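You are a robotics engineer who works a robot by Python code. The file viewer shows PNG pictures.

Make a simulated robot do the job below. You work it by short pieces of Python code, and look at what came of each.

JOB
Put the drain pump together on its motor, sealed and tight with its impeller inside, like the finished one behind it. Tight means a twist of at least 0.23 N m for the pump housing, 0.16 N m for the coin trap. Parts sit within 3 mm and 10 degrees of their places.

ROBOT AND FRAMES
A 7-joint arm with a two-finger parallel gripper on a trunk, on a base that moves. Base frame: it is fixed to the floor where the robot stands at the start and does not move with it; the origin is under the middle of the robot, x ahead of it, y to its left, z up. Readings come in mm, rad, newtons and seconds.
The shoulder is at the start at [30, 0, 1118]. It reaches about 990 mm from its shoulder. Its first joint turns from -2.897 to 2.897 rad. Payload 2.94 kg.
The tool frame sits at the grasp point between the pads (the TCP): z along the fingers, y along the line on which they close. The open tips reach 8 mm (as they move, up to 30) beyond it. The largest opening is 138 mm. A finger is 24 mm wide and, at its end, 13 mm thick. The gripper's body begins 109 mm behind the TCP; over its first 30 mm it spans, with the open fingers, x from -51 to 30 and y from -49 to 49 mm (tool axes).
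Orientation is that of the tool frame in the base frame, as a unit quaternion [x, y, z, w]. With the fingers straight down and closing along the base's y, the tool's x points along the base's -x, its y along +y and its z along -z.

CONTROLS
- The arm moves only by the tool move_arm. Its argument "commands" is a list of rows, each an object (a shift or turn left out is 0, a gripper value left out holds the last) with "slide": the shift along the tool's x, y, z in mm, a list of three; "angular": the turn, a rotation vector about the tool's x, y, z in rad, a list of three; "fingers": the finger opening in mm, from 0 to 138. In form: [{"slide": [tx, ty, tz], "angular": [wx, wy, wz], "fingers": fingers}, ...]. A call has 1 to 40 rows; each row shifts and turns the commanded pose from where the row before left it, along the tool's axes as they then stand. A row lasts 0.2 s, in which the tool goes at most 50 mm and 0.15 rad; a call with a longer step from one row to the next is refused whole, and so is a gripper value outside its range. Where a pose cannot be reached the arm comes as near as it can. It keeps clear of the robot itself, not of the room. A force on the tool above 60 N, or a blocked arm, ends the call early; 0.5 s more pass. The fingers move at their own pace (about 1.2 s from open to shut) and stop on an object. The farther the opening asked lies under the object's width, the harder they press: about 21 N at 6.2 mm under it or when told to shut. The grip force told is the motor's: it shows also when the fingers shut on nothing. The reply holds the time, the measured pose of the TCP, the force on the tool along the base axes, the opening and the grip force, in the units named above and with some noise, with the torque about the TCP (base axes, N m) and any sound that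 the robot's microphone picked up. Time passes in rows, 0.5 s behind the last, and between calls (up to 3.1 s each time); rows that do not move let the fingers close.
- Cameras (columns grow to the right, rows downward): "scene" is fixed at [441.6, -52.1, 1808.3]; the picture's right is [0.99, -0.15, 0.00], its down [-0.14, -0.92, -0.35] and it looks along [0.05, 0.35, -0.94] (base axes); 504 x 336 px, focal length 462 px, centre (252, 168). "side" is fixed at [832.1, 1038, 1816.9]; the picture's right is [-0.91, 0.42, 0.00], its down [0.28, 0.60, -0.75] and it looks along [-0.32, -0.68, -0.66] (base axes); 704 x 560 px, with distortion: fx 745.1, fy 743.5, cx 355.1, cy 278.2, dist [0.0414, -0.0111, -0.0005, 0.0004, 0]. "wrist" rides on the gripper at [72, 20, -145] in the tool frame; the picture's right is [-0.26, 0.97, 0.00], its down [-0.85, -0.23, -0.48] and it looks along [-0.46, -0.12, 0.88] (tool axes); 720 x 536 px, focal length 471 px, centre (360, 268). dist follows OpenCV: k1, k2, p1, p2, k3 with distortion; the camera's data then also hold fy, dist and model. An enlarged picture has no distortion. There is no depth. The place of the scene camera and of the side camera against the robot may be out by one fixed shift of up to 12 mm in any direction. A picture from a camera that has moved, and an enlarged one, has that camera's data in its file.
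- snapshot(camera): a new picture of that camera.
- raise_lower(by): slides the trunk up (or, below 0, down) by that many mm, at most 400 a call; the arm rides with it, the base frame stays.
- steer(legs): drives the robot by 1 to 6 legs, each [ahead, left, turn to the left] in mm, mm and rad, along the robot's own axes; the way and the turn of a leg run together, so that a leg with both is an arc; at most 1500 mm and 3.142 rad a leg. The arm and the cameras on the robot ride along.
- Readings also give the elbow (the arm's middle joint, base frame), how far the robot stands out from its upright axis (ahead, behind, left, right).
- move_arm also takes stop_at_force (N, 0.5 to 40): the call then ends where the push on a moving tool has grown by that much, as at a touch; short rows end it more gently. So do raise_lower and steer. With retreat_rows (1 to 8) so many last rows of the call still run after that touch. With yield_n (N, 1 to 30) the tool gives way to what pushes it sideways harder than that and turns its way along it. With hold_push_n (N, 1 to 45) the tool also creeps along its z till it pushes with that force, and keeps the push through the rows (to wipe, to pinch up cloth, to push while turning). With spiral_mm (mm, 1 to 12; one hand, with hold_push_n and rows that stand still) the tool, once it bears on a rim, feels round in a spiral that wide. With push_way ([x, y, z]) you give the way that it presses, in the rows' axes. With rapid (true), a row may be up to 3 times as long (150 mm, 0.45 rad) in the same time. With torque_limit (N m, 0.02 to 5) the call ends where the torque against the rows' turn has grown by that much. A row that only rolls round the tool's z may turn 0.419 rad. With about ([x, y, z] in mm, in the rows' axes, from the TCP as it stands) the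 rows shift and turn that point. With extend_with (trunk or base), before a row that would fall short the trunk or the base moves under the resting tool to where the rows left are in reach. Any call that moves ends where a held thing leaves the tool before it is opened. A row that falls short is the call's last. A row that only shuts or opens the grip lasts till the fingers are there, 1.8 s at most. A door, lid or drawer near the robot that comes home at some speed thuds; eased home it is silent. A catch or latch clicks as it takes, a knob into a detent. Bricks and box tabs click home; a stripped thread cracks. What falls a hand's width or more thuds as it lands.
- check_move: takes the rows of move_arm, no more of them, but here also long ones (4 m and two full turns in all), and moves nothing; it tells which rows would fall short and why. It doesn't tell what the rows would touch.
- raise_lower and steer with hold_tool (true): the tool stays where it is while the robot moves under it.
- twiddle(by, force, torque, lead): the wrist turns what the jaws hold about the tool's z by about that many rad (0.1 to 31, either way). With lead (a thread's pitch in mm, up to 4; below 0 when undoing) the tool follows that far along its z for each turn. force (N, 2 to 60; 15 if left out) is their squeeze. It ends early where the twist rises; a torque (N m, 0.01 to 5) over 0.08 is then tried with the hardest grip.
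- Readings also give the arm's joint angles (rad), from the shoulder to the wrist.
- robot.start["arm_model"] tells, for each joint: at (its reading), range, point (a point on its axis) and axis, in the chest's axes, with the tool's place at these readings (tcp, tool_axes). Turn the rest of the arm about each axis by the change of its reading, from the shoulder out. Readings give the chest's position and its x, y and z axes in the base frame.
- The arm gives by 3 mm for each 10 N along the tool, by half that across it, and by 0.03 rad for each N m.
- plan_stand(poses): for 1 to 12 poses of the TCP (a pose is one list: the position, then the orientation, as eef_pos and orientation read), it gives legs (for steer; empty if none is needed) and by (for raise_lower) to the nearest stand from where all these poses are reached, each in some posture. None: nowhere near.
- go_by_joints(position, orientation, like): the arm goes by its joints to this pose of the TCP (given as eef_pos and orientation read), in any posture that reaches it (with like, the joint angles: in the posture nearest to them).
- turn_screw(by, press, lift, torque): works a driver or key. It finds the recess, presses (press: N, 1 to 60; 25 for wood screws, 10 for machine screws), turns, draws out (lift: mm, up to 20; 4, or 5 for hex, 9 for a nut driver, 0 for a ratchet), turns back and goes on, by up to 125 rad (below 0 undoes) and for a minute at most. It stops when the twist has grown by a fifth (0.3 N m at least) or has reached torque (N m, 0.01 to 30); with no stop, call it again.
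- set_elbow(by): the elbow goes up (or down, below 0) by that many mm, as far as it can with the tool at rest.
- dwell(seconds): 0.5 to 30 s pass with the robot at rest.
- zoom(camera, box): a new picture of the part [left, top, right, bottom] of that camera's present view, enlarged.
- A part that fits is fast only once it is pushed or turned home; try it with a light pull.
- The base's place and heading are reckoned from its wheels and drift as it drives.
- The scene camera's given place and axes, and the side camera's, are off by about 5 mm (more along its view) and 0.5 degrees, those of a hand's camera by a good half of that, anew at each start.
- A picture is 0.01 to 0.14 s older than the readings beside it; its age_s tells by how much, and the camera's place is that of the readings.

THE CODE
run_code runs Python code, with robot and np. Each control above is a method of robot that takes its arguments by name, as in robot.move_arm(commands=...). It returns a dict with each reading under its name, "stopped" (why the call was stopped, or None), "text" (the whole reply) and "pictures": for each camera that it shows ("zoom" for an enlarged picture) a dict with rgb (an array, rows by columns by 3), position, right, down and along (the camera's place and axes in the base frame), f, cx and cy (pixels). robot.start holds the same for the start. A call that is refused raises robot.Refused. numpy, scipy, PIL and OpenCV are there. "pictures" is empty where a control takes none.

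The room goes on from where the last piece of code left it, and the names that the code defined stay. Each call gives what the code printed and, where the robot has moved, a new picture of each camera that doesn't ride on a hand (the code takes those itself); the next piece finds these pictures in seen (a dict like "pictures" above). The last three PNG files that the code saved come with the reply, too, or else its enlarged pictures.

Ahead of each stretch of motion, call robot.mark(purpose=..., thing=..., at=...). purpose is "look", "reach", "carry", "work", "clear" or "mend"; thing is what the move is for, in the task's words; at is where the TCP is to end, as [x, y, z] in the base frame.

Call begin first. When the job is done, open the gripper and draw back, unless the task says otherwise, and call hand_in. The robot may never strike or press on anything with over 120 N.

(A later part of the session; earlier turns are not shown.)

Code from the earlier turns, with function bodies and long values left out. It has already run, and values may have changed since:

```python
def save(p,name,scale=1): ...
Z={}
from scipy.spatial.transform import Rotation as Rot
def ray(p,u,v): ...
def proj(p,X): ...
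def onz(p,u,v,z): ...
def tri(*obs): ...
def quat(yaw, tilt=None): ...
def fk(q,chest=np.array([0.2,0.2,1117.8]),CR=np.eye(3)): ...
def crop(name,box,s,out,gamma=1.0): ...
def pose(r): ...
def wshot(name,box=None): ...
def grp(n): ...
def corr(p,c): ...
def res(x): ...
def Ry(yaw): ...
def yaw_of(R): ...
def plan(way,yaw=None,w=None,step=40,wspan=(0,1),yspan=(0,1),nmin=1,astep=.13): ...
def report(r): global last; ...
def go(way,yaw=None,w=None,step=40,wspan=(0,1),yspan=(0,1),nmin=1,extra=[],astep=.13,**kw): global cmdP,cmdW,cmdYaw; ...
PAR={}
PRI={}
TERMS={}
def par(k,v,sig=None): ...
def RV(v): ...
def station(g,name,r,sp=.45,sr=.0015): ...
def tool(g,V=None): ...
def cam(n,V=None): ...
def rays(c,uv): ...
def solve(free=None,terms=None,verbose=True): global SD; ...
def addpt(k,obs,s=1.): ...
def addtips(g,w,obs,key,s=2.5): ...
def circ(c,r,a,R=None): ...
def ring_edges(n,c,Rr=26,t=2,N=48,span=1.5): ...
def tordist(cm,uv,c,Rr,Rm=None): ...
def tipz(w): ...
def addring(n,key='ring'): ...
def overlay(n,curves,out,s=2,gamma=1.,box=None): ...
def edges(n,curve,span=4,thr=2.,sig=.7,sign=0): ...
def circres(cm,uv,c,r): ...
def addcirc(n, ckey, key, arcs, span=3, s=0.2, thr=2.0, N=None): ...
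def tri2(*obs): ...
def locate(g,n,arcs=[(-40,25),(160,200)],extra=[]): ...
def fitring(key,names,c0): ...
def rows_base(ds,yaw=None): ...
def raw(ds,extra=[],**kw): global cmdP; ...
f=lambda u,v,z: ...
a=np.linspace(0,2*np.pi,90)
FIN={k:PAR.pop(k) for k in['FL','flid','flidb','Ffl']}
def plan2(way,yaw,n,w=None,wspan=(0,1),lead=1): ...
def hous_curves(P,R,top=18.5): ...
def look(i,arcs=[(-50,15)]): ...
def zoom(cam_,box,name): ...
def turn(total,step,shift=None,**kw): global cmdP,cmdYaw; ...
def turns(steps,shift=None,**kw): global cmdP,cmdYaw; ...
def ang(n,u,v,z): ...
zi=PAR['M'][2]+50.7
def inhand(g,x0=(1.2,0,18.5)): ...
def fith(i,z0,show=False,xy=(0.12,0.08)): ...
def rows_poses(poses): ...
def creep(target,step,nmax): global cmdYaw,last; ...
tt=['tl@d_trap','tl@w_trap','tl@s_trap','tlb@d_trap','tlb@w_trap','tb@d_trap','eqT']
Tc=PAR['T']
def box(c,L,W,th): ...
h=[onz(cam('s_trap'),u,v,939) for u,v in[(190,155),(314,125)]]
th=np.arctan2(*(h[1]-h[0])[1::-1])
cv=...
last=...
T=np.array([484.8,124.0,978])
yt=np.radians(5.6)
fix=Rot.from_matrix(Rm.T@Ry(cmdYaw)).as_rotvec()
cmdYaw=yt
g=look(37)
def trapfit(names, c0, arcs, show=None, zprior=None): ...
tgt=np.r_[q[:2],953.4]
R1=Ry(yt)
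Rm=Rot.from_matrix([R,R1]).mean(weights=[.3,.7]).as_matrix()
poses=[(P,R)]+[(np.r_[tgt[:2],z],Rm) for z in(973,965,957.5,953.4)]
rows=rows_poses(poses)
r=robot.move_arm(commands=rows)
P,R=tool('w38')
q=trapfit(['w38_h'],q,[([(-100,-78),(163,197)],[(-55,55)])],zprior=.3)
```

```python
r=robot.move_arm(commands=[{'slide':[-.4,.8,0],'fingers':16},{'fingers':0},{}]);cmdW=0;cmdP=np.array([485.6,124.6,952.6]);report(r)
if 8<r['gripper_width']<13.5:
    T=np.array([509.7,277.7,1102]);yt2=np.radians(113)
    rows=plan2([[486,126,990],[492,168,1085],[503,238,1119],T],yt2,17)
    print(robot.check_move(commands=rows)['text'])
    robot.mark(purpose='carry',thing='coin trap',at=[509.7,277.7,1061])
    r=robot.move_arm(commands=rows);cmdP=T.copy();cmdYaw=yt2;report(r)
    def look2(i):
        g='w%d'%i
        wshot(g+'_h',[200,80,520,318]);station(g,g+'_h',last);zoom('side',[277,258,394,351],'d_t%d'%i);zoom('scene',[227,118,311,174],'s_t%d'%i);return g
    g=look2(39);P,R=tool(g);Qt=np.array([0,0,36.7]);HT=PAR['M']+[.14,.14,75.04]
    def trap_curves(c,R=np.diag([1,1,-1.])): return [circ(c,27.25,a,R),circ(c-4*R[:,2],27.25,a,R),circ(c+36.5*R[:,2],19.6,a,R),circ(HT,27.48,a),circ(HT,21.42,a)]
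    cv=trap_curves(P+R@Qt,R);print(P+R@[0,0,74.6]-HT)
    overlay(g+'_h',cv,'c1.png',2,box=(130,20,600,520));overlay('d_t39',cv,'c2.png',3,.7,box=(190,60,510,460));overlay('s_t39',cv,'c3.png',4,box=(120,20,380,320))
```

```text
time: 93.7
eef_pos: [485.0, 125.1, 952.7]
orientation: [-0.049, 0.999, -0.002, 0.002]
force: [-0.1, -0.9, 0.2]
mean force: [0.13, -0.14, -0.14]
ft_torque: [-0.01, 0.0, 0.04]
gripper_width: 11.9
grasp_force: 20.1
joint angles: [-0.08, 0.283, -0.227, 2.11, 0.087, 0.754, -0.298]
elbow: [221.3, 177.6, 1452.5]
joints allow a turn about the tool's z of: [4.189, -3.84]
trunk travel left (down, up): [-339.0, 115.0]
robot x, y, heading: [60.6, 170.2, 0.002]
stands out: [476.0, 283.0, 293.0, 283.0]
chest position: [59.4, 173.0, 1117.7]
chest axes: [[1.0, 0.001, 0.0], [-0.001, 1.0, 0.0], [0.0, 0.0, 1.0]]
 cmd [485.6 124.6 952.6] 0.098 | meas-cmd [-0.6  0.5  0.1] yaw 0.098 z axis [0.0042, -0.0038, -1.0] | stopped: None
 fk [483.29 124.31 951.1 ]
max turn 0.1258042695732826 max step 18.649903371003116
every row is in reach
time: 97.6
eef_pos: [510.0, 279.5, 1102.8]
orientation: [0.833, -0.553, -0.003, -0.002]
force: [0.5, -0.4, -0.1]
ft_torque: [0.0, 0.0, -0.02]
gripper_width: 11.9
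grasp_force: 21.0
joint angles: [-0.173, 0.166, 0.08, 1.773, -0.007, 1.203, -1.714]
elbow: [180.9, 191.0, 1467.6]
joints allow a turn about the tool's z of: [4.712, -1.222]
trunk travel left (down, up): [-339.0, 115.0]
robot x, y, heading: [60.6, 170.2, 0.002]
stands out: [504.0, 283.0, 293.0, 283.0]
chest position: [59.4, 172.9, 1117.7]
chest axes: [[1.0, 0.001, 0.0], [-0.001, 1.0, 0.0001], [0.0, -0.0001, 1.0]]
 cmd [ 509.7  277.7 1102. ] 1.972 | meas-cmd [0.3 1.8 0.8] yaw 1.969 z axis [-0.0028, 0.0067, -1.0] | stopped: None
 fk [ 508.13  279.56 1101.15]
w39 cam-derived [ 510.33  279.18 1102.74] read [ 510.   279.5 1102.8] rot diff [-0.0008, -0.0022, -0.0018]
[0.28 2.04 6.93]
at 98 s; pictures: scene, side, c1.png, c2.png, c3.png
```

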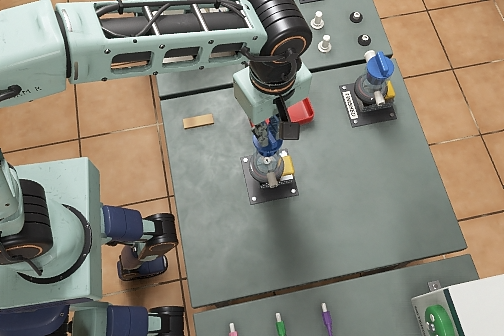

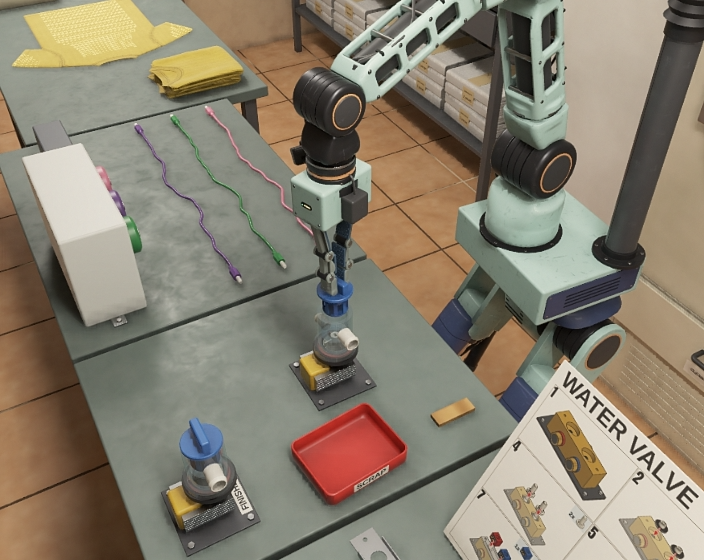

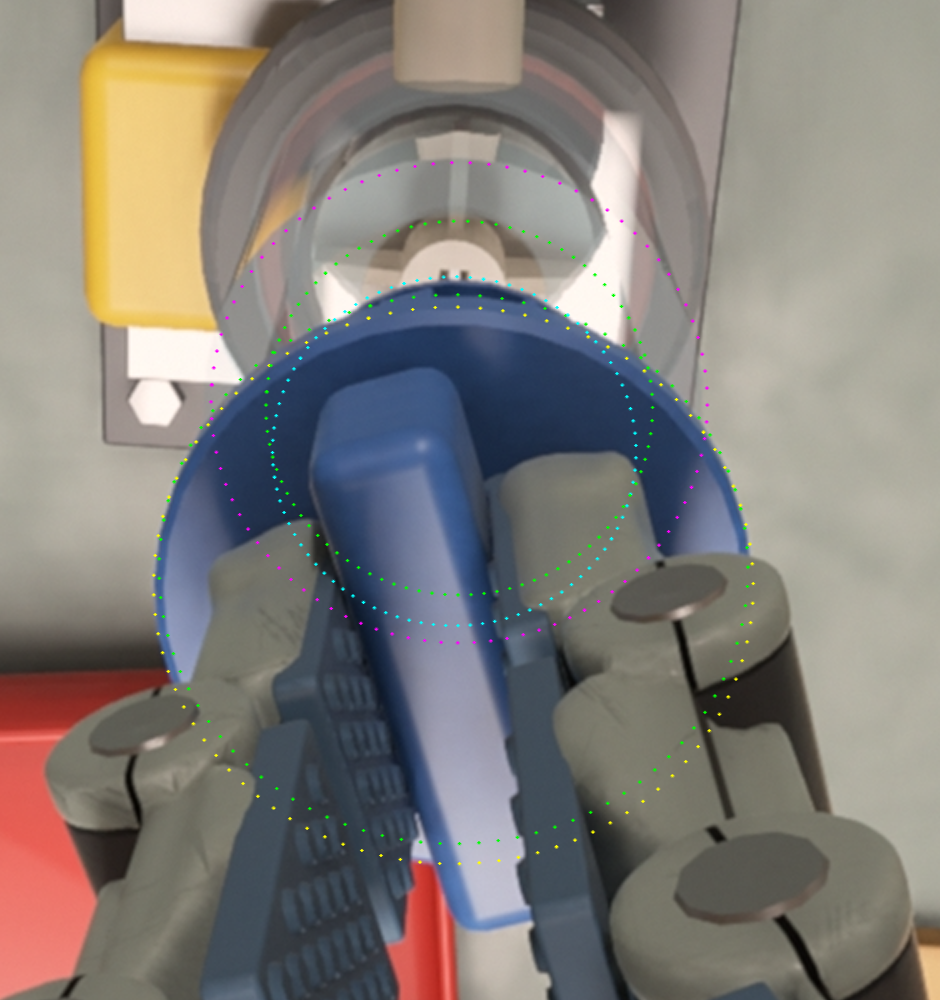

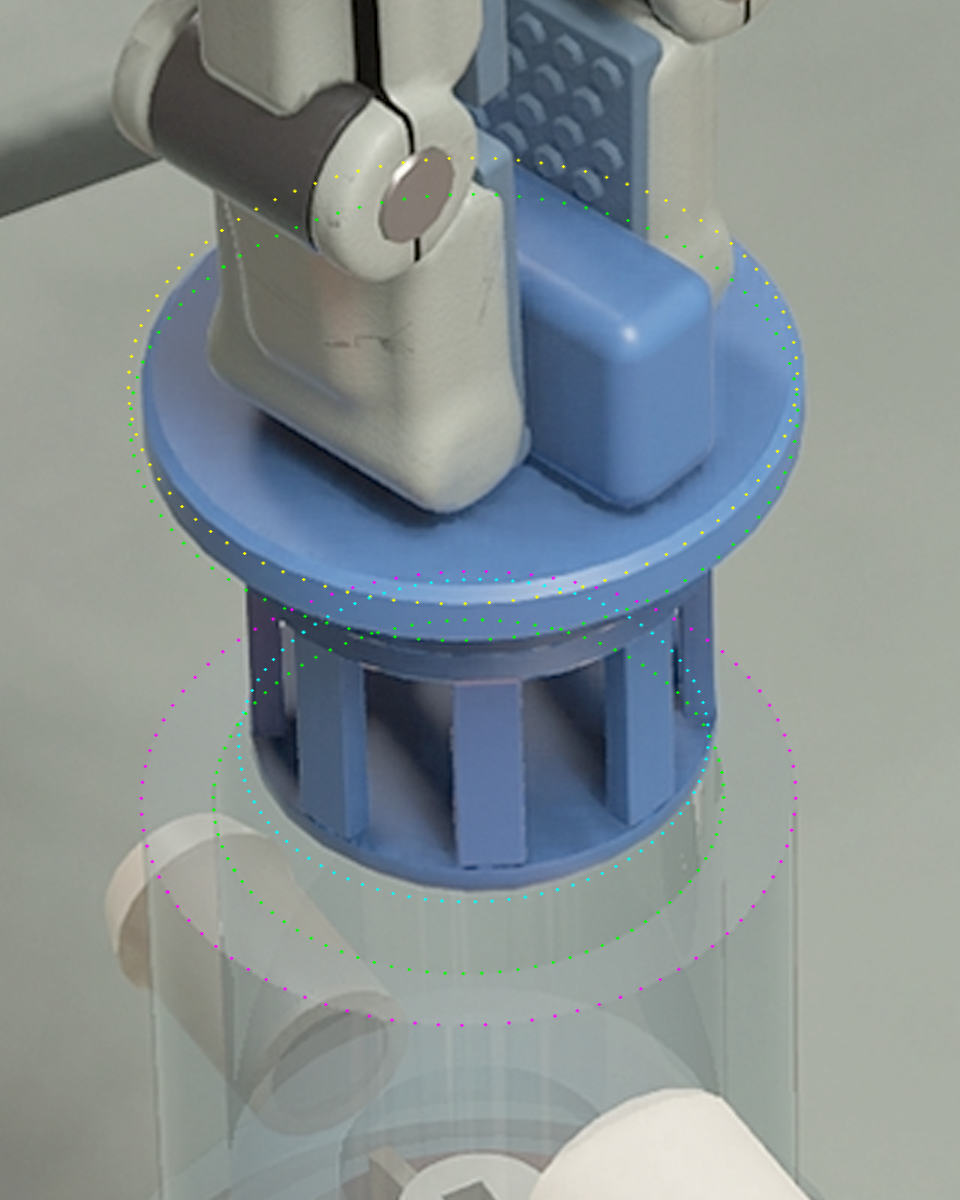

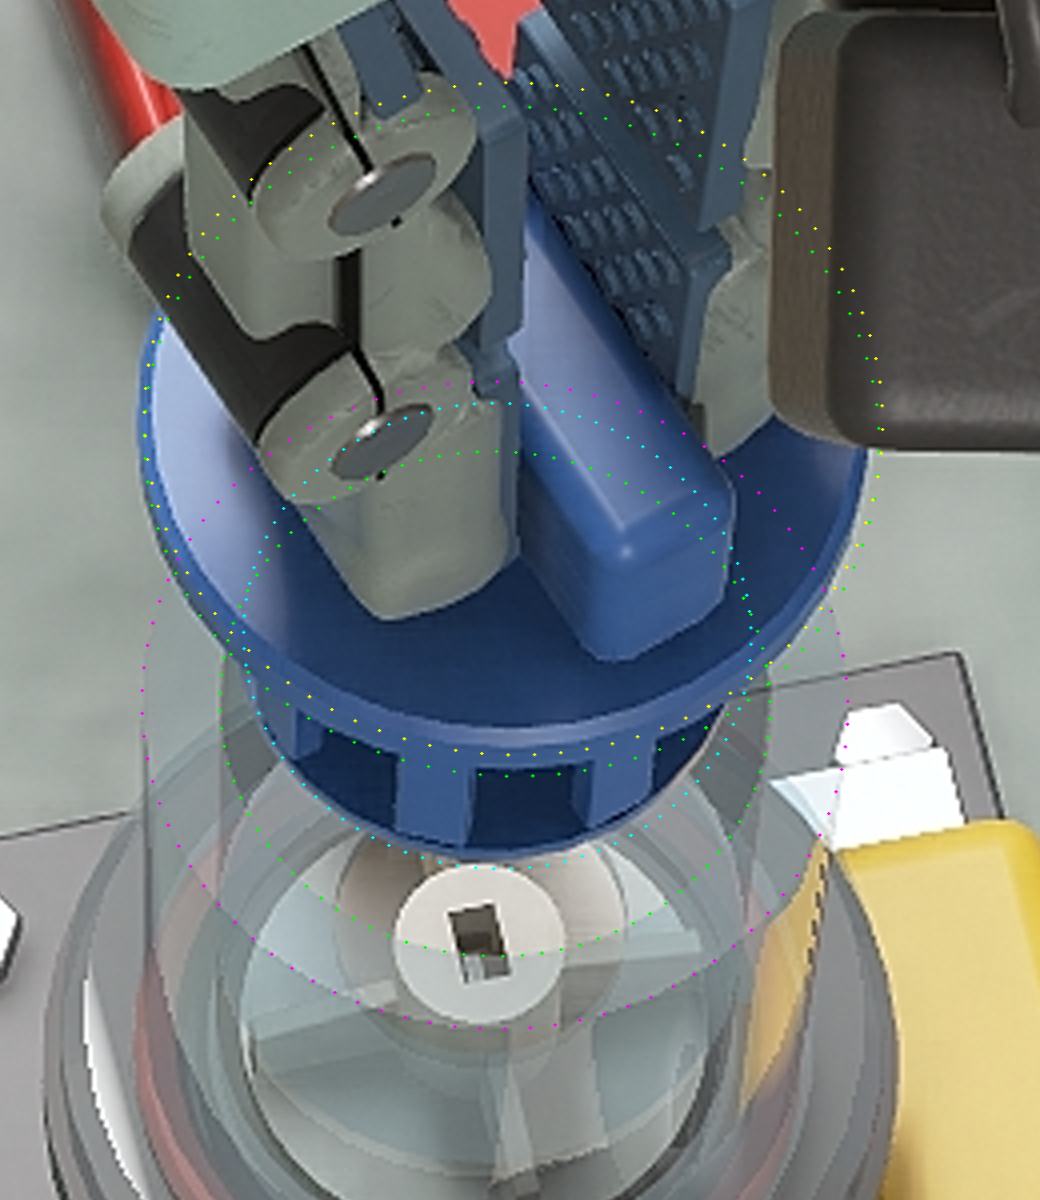

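```python
def tfit(i,c0,show=True):
    q=trapfit(['d_t%d'%i,'s_t%d'%i],c0,[([(88,115),(245,272)],[(-85,-50),(50,85)]),([(88,105),(255,272)],[(-85,-55),(55,85)])])
    print('trap lid underside - housing top',q-HT,SD['Q'])
    if show:
        cv=trap_curves(q);overlay('d_t%d'%i,cv,'c2.png',3,.7,box=(190,80,510,500));overlay('s_t%d'%i,cv,'c3.png',4,box=(120,20,380,320))
    return q
q=tfit(39,P+R@Qt+[-.7,.3,0])
R1=Rot.from_matrix([R,Ry(yt2)]).mean(weights=[.25,.75]).as_matrix()
poses=[(q-R@Qt,R)]+[(np.r_[HT[:2],HT[2]+z]-R1@Qt,R1) for z in(43,40,36,31,26,21,17,15)]
r=robot.move_arm(commands=rows_poses(poses),stop_at_force=5);cmdP=poses[-1][0];report(r)
g=look2(40);P,R=tool(g);q=tfit(40,np.r_[HT[:2],P[2]-36.7])
```

```text
cost 3.5443411688193684 {'Qt@d_t39': 0.7, 'Qb@d_t39': 0.6, 'Qt@s_t39': 0.6, 'Qb@s_t39': 0.5}
trap lid underside - housing top [-0.01  2.56 45.87] [0.06 0.12 0.15]
time: 99.5
eef_pos: [510.0, 276.1, 1072.9]
orientation: [0.833, -0.553, -0.001, 0.002]
force: [-0.2, 0.8, -0.7]
ft_torque: [0.01, 0.0, 0.01]
gripper_width: 11.9
grasp_force: 20.9
joint angles: [-0.171, 0.19, 0.08, 1.827, -0.017, 1.126, -1.71]
elbow: [186.1, 194.3, 1466.7]
joints allow a turn about the tool's z of: [4.887, -1.396]
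trunk travel left (down, up): [-339.0, 115.0]
robot x, y, heading: [60.6, 170.2, 0.002]
stands out: [505.0, 283.0, 293.0, 283.0]
chest position: [59.4, 173.0, 1117.7]
chest axes: [[1.0, 0.001, 0.0], [-0.001, 1.0, 0.0], [0.0, 0.0, 1.0]]
 cmd [ 509.77  277.7  1072.94] 1.972 | meas-cmd [ 0.23 -1.6  -0.04] yaw 1.969 z axis [-0.0039, -0.0022, -1.0] | stopped: None
 fk [ 508.62  276.74 1072.7 ]
w40 cam-derived [ 508.44  277.37 1073.72] read [ 510.   276.1 1072.9] rot diff [0.0006, -0.0009, 0.0002]
cost 4.039267615237846 {'Qt@d_t40': 1.0, 'Qb@d_t40': 0.6, 'Qt@s_t40': 0.7, 'Qb@s_t40': 0.5}
trap lid underside - housing top [ 0.02 -0.82 17.71] [0.06 0.15 0.18]
at 100 s; pictures: scene, side, s_t40.png, c2.png, c3.png
```

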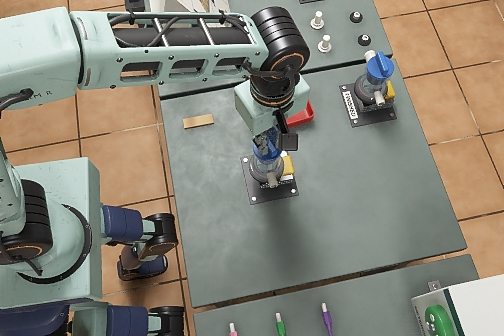

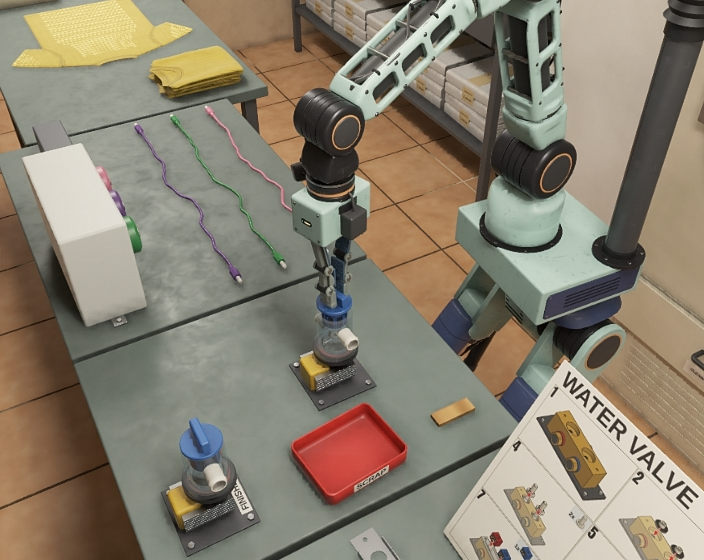

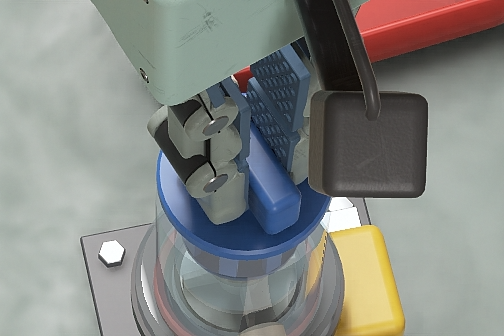

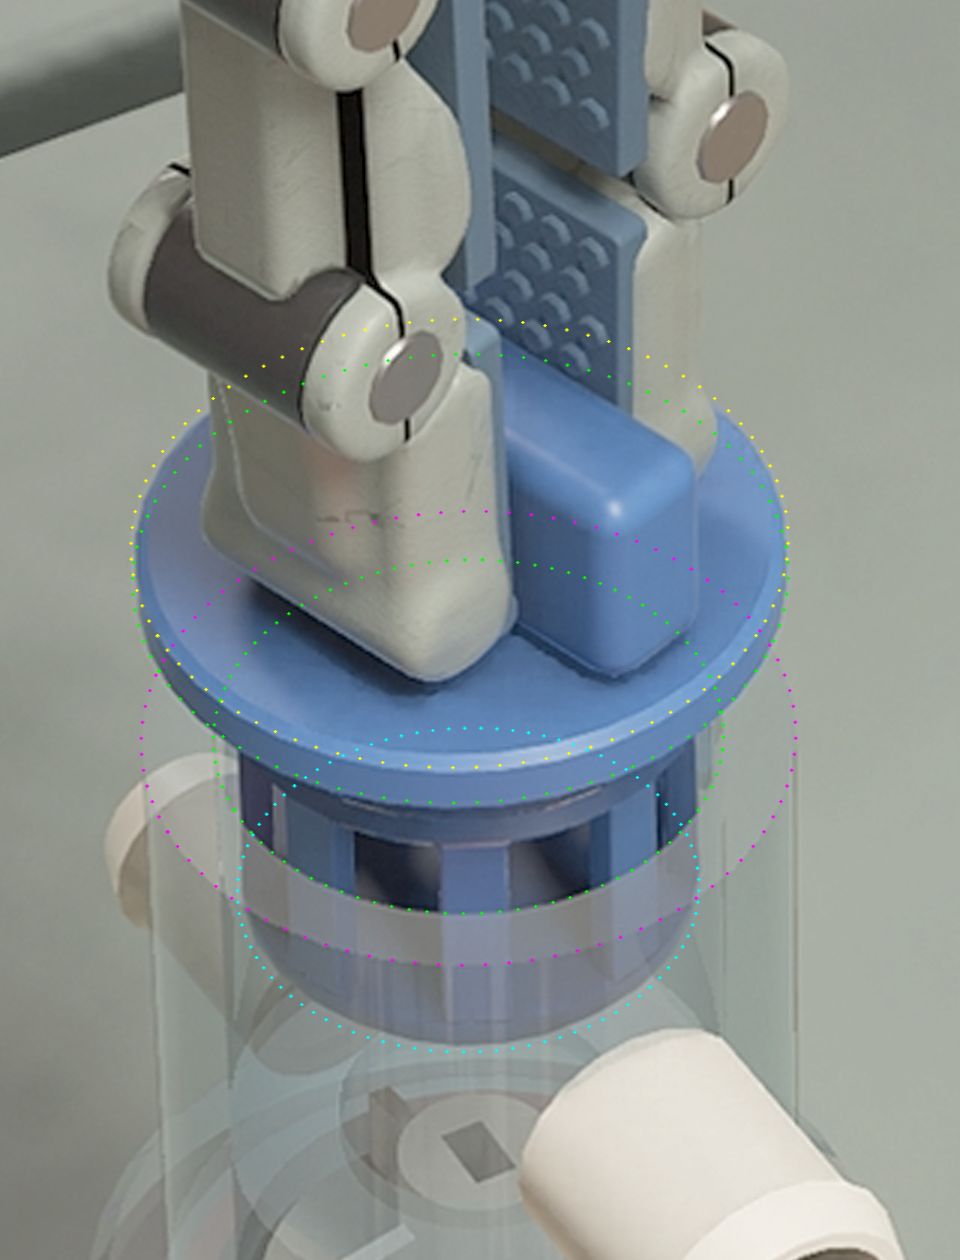

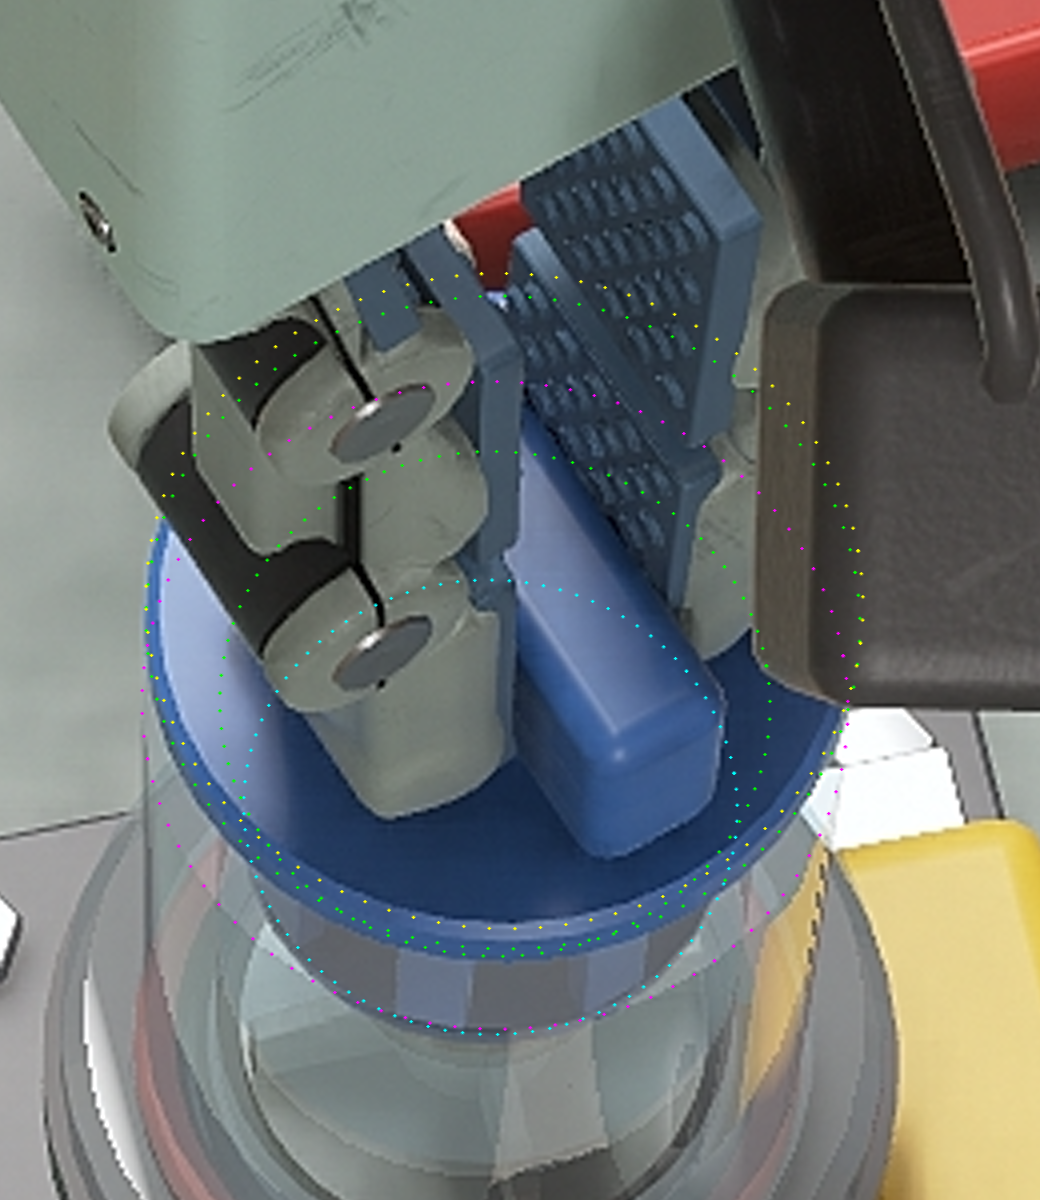

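```python
r=raw([[0,.7,-3],[0,0,-3],[0,0,-2.5],[0,0,-2],[0,0,-1.5],[0,0,-1.5],[0,0,-1.5],[0,0,-1.5],[0,0,-1.5]],stop_at_force=4)
g=look2(41);P,R=tool(g);q=tfit(41,np.r_[HT[:2],P[2]-35.5])
# same fit on the finished pump, for comparison
qf=trapfit(['d_fin2','s_fin2'],FIN['FL']-[0,0,4.3],[([(88,115),(245,272)],[(-85,-50),(50,85)]),([(88,105),(255,272)],[(-85,-55),(55,85)])]);print('finished lid',qf,qf[2]-HT[2])
```

```text
time: 100.6
eef_pos: [510.0, 276.1, 1069.9]
orientation: [0.833, -0.553, -0.001, 0.002]
force: [-0.3, 0.0, -0.1]
ft_torque: [-0.02, -0.01, 0.04]
gripper_width: 11.9
grasp_force: 20.9
joint angles: [-0.169, 0.195, 0.08, 1.836, -0.017, 1.115, -1.71]
elbow: [192.7, 195.9, 1465.8]
joints allow a turn about the tool's z of: [4.887, -1.396]
trunk travel left (down, up): [-339.0, 115.0]
robot x, y, heading: [60.6, 170.2, 0.002]
stands out: [504.0, 283.0, 293.0, 283.0]
chest position: [59.3, 173.0, 1117.7]
chest axes: [[1.0, 0.001, 0.0], [-0.001, 1.0, 0.0], [0.0, 0.0, 1.0]]
stopped in row 3: the force on the tool changed by as much as was asked; the commanded pose now lies on the row's line, as far along as the tool got
 cmd [ 510.   276.1 1069.9] 1.972 | meas-cmd [0. 0. 0.] yaw 1.969 z axis [-0.0039, -0.0022, -1.0] | stopped: stopped in row 3: the force on the tool changed by as much as was asked; the commanded pose now lies on the row's line, as far along as the tool got
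 fk [ 507.93  275.79 1067.58]
w41 cam-derived [ 509.52  275.76 1068.7 ] read [ 510.   276.1 1069.9] rot diff [0.0004, -0.0008, -0.0011]
cost 5.154892706731065 {'Qt@d_t41': 0.7, 'Qb@d_t41': 0.7, 'Qt@s_t41': 0.9, 'Qb@s_t41': 0.7}
trap lid underside - housing top [ 0.54  0.47 14.67] [0.07 0.12 0.17]
cost 4.891886483026087 {'Qt@d_fin2': 0.2, 'Qb@d_fin2': 0.6, 'Qt@s_fin2': 1.5, 'Qb@s_fin2': 0.7}
finished lid [ 761.09  425.14 1021.83] 0.5833844520085449
at 101 s; pictures: scene, side, s_t41.png, c2.png, c3.png
```

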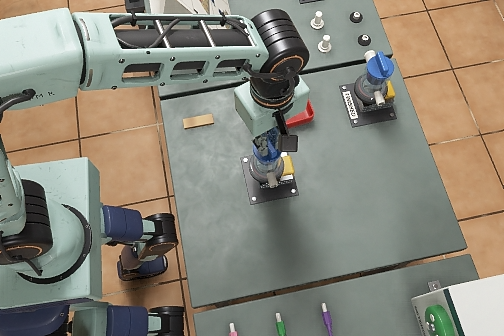

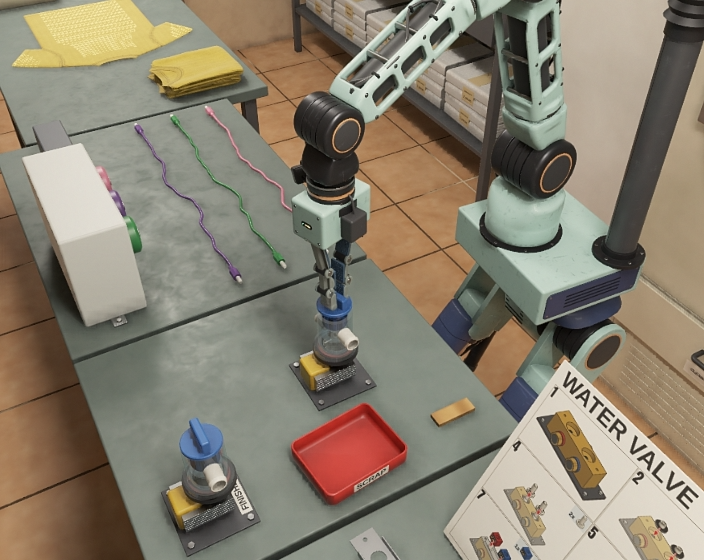

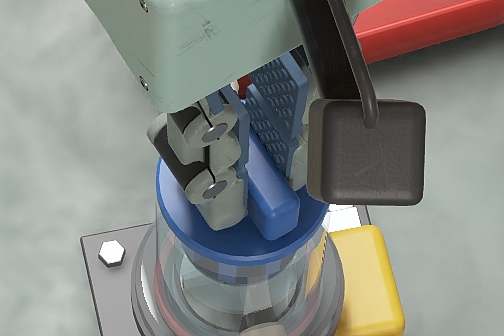

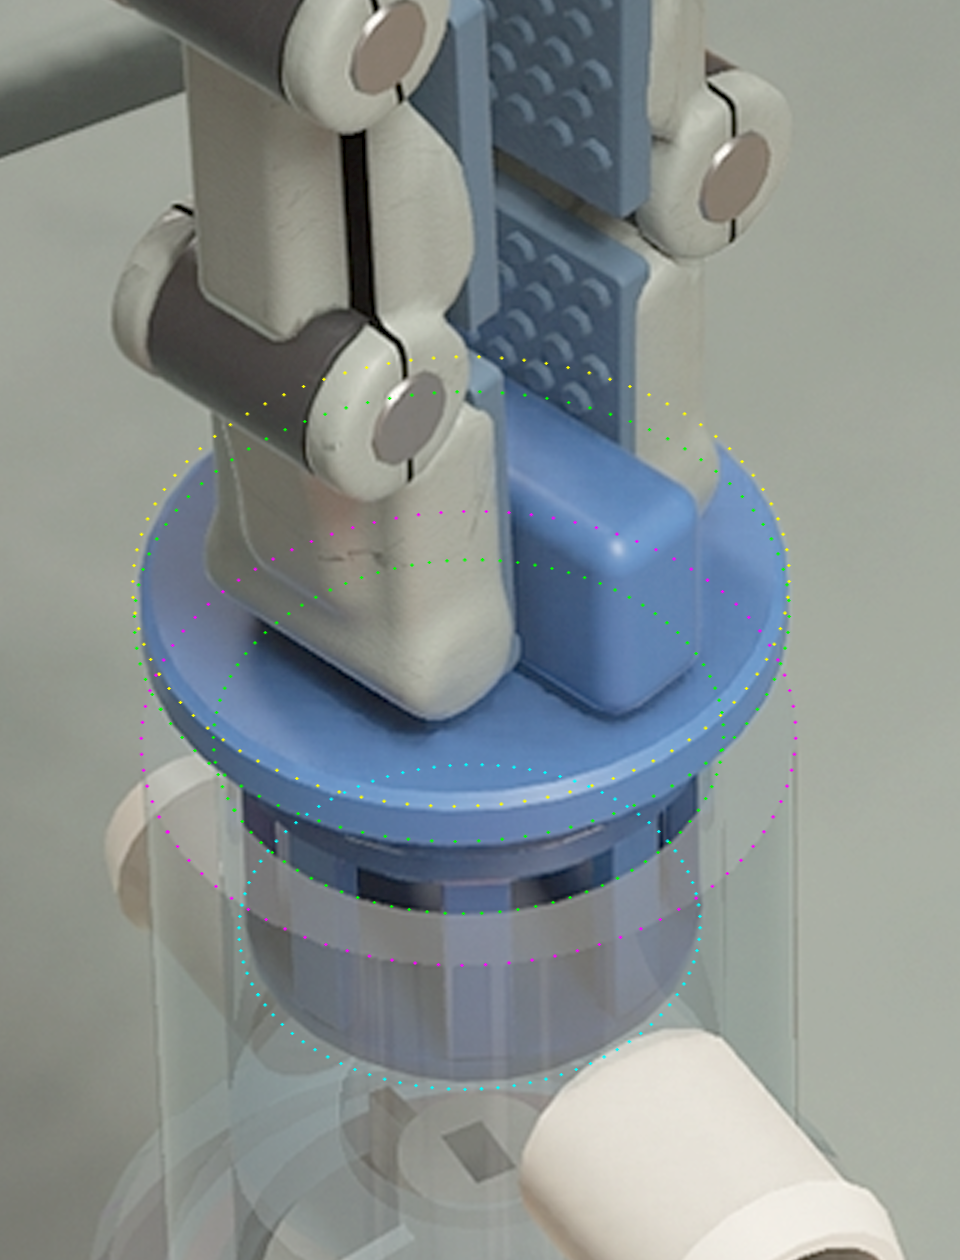

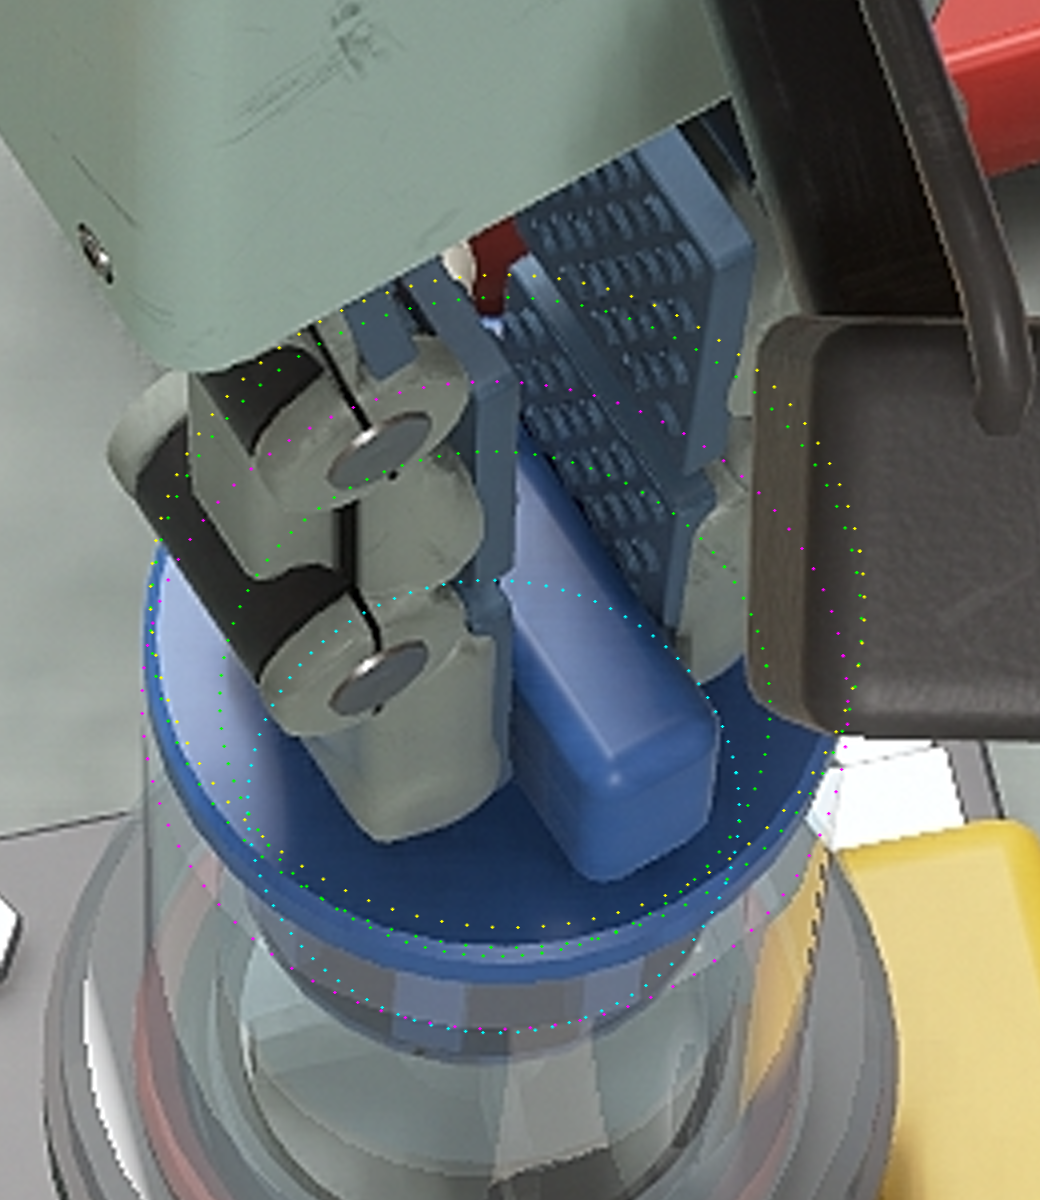

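```python
q=tfit(41,HT+[-.4,-1.1,13.1]);crop('d_t41',(215,300,480,470),5,'c1.png',.5)
```

```text
numpy/_core/fromnumeric.py:3860: RuntimeWarning: Mean of empty slice.
  return _methods._mean(a, axis=axis, dtype=dtype,
numpy/_core/_methods.py:144: RuntimeWarning: invalid value encountered in scalar divide
  ret = ret.dtype.type(ret / rcount)
cost 2.6288311605138004 {'Qt@d_t41': nan, 'Qb@d_t41': 0.5, 'Qt@s_t41': 0.9, 'Qb@s_t41': 0.6}
trap lid underside - housing top [-0.21 -0.65 13.43] [0.07 0.15 0.18]
at 101 s; pictures: c2.png, c3.png, c1.png
```

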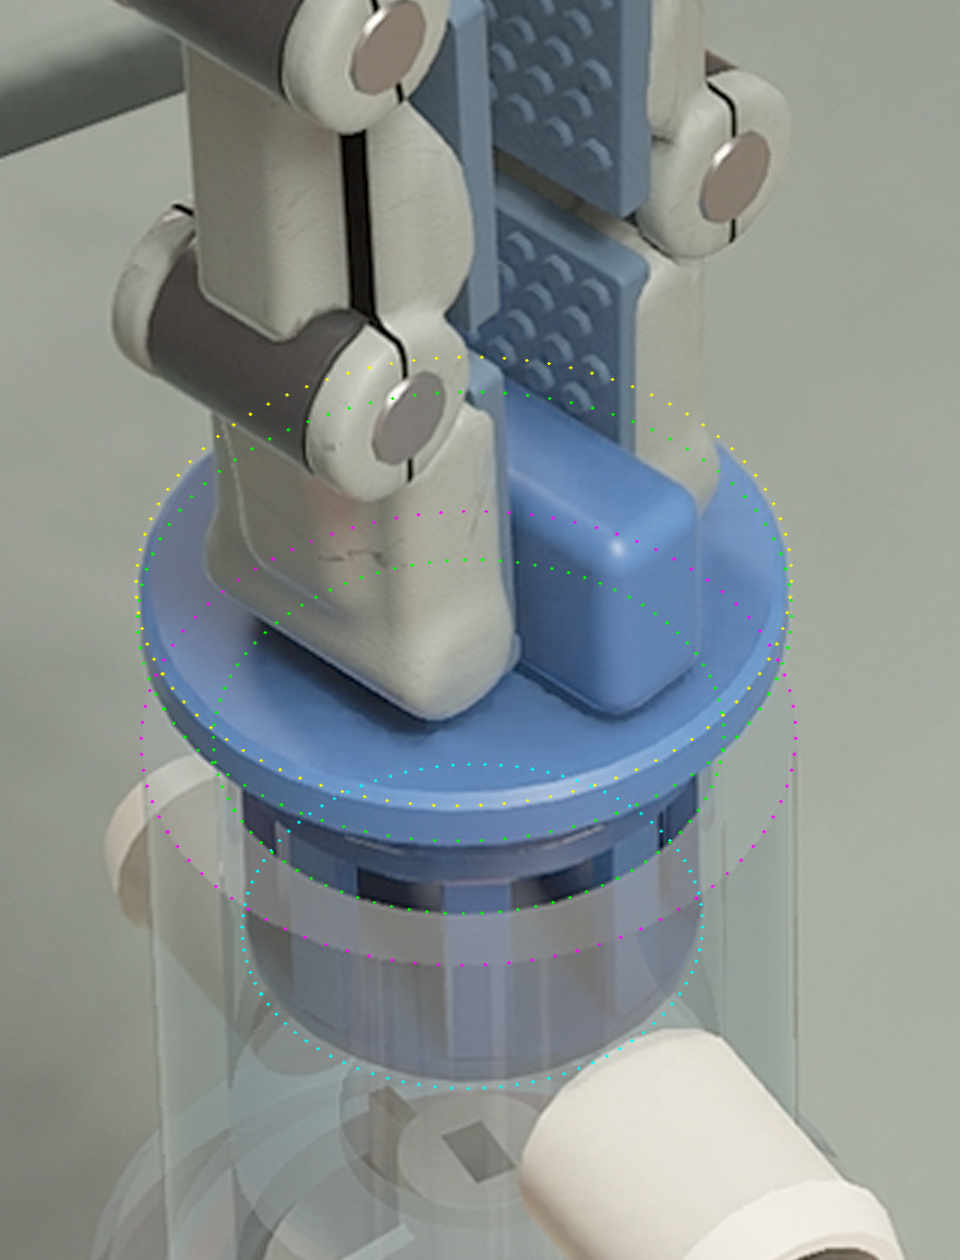

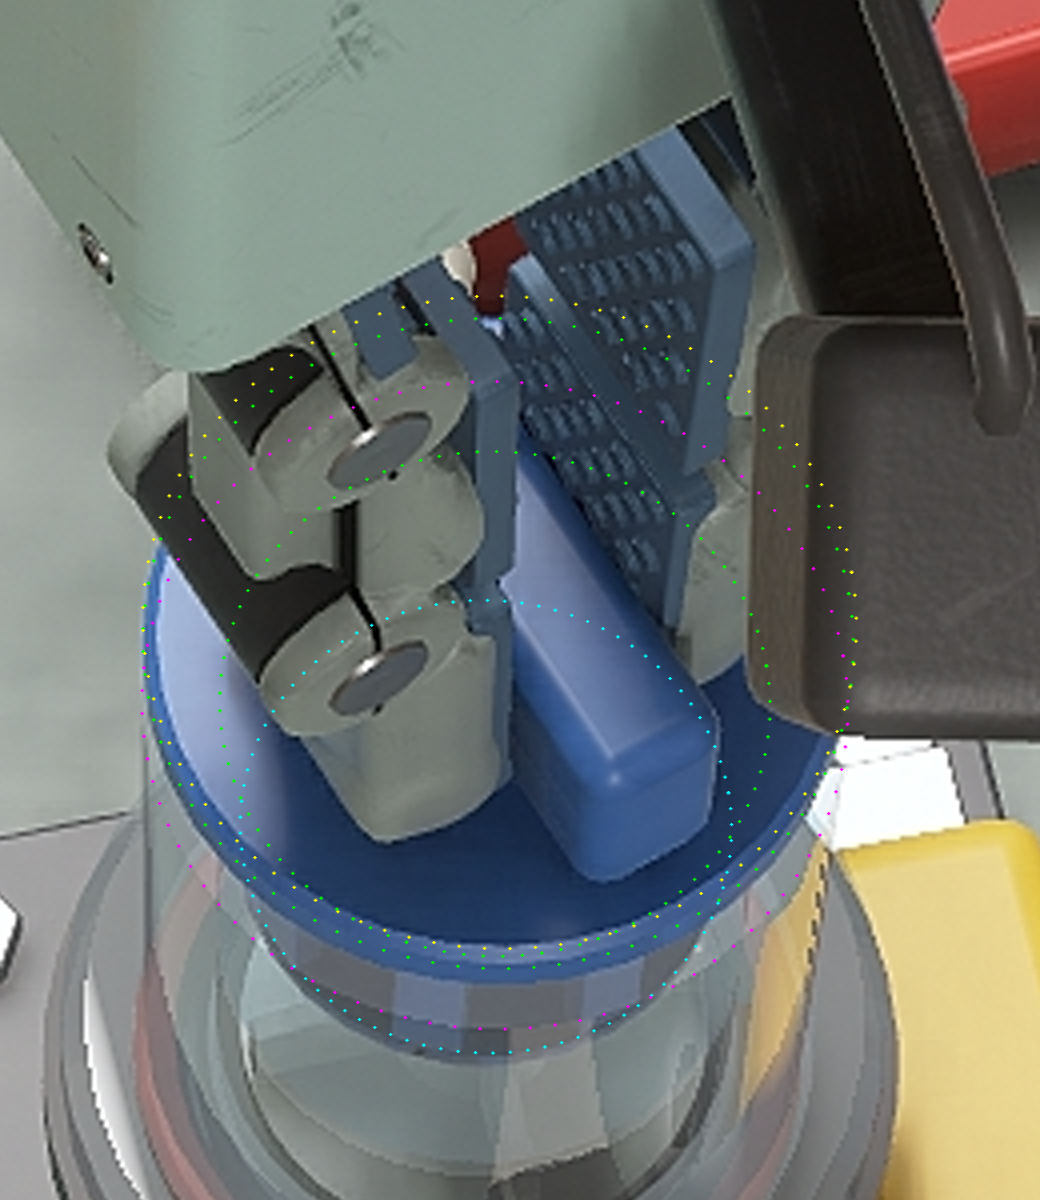

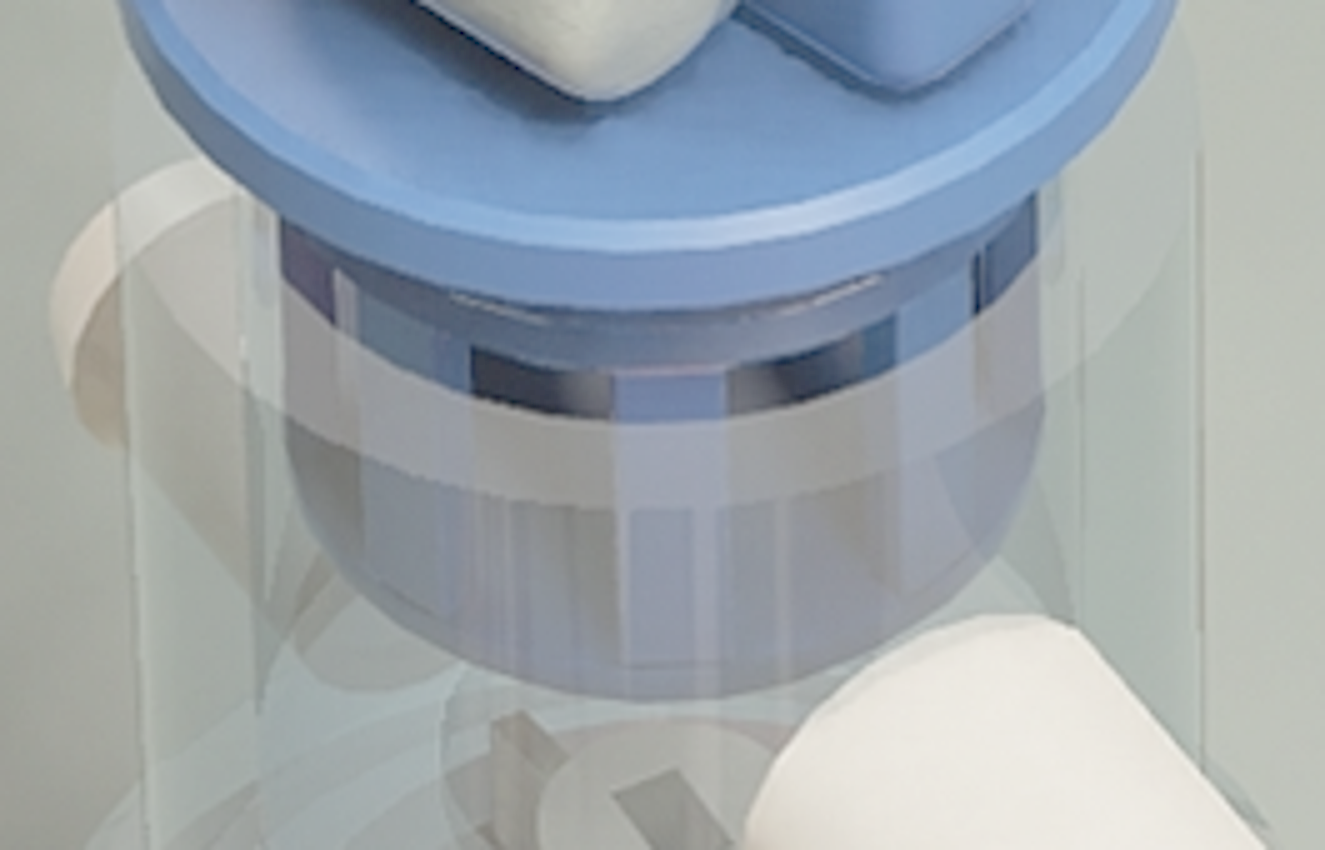

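```python
def tfit(i,c0,show=True,names=None):
    names=names or ['d_t%d'%i,'s_t%d'%i];par('Q',c0);par('Qb',[0,27.0]);par('Qt',[4,27.0])
    for sp in(4,3,2,1.5):
        addcirc(names[0],'Q','Qb',[(-85,85)],span=sp,thr=3);addcirc(names[0],'Q','Qt',[(88,112),(248,272)],span=min(sp,2),thr=3)
        addcirc(names[1],'Q','Qb',[(-85,85)],span=sp,thr=3)
        tt=['Qb@'+names[0],'Qt@'+names[0],'Qb@'+names[1]];solve(['Q'],tt,verbose=sp==1.5)
    for t in tt: TERMS.pop(t)
    q=PAR.pop('Q');PAR.pop('Qb');PAR.pop('Qt');print('trap lid underside - housing top',q-HT,SD['Q'])
    if show:
        cv=[circ(q,27,a),circ(q+[0,0,4],27,a)];overlay(names[0],cv,'c2.png',3,.7,box=(190,140,510,500));overlay(names[1],cv,'c3.png',4,box=(120,60,380,300))
    return q
q=tfit(41,HT+[-.5,-1.5,12.4],False)
d=HT-q
r=raw([[d[0],d[1]+.2,0],[0,0,-1],[0,0,-1.5],[0,0,-1.5],[0,0,-1.5],[0,0,-1.5],[0,0,-1.5],[0,0,-1.5],[0,0,-1.5],[0,0,-1.5]],stop_at_force=5)
g=look2(42);P,R=tool(g);q=tfit(42,np.r_[HT[:2],P[2]-35.8])
```

```text
cost 1.4605393238071223 {'Qb@d_t41': 0.2, 'Qt@d_t41': 0.4, 'Qb@s_t41': 0.3}
trap lid underside - housing top [-0.53 -1.54 11.77] [0.04 0.05 0.07]
time: 102.8
eef_pos: [509.3, 277.8, 1064.3]
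orientation: [0.833, -0.553, -0.001, 0.001]
force: [-1.0, 0.6, 0.2]
ft_torque: [0.01, -0.01, -0.01]
gripper_width: 11.9
grasp_force: 20.8
joint angles: [-0.171, 0.201, 0.084, 1.843, -0.017, 1.1, -1.707]
elbow: [192.3, 191.9, 1465.7]
joints allow a turn about the tool's z of: [4.887, -1.396]
trunk travel left (down, up): [-339.0, 115.0]
robot x, y, heading: [60.6, 170.2, 0.002]
stands out: [505.0, 283.0, 293.0, 283.0]
chest position: [59.4, 172.9, 1117.6]
chest axes: [[1.0, 0.001, 0.0], [-0.001, 1.0, 0.0], [0.0, 0.0, 1.0]]
stopped in row 9: the force on the tool changed by as much as was asked; the commanded pose now lies on the row's line, as far along as the tool got
 cmd [ 509.3  277.8 1064.3] 1.972 | meas-cmd [0. 0. 0.] yaw 1.969 z axis [-0.0028, -0.0006, -1.0] | stopped: stopped in row 9: the force on the tool changed by as much as was asked; the commanded pose now lies on the row's line, as far along as the tool got
 fk [ 508.33  278.54 1062.62]
w42 cam-derived [ 510.08  278.06 1062.68] read [ 509.3  277.8 1064.3] rot diff [0.0, -0.001, -0.0007]
cost 7.8802585491198 {'Qb@d_t42': 0.9, 'Qt@d_t42': 0.4, 'Qb@s_t42': 0.4}
trap lid underside - housing top [0.07 0.1  5.86] [0.04 0.05 0.08]
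at 103 s; pictures: scene, side, s_t42.png, c2.png, c3.png
```

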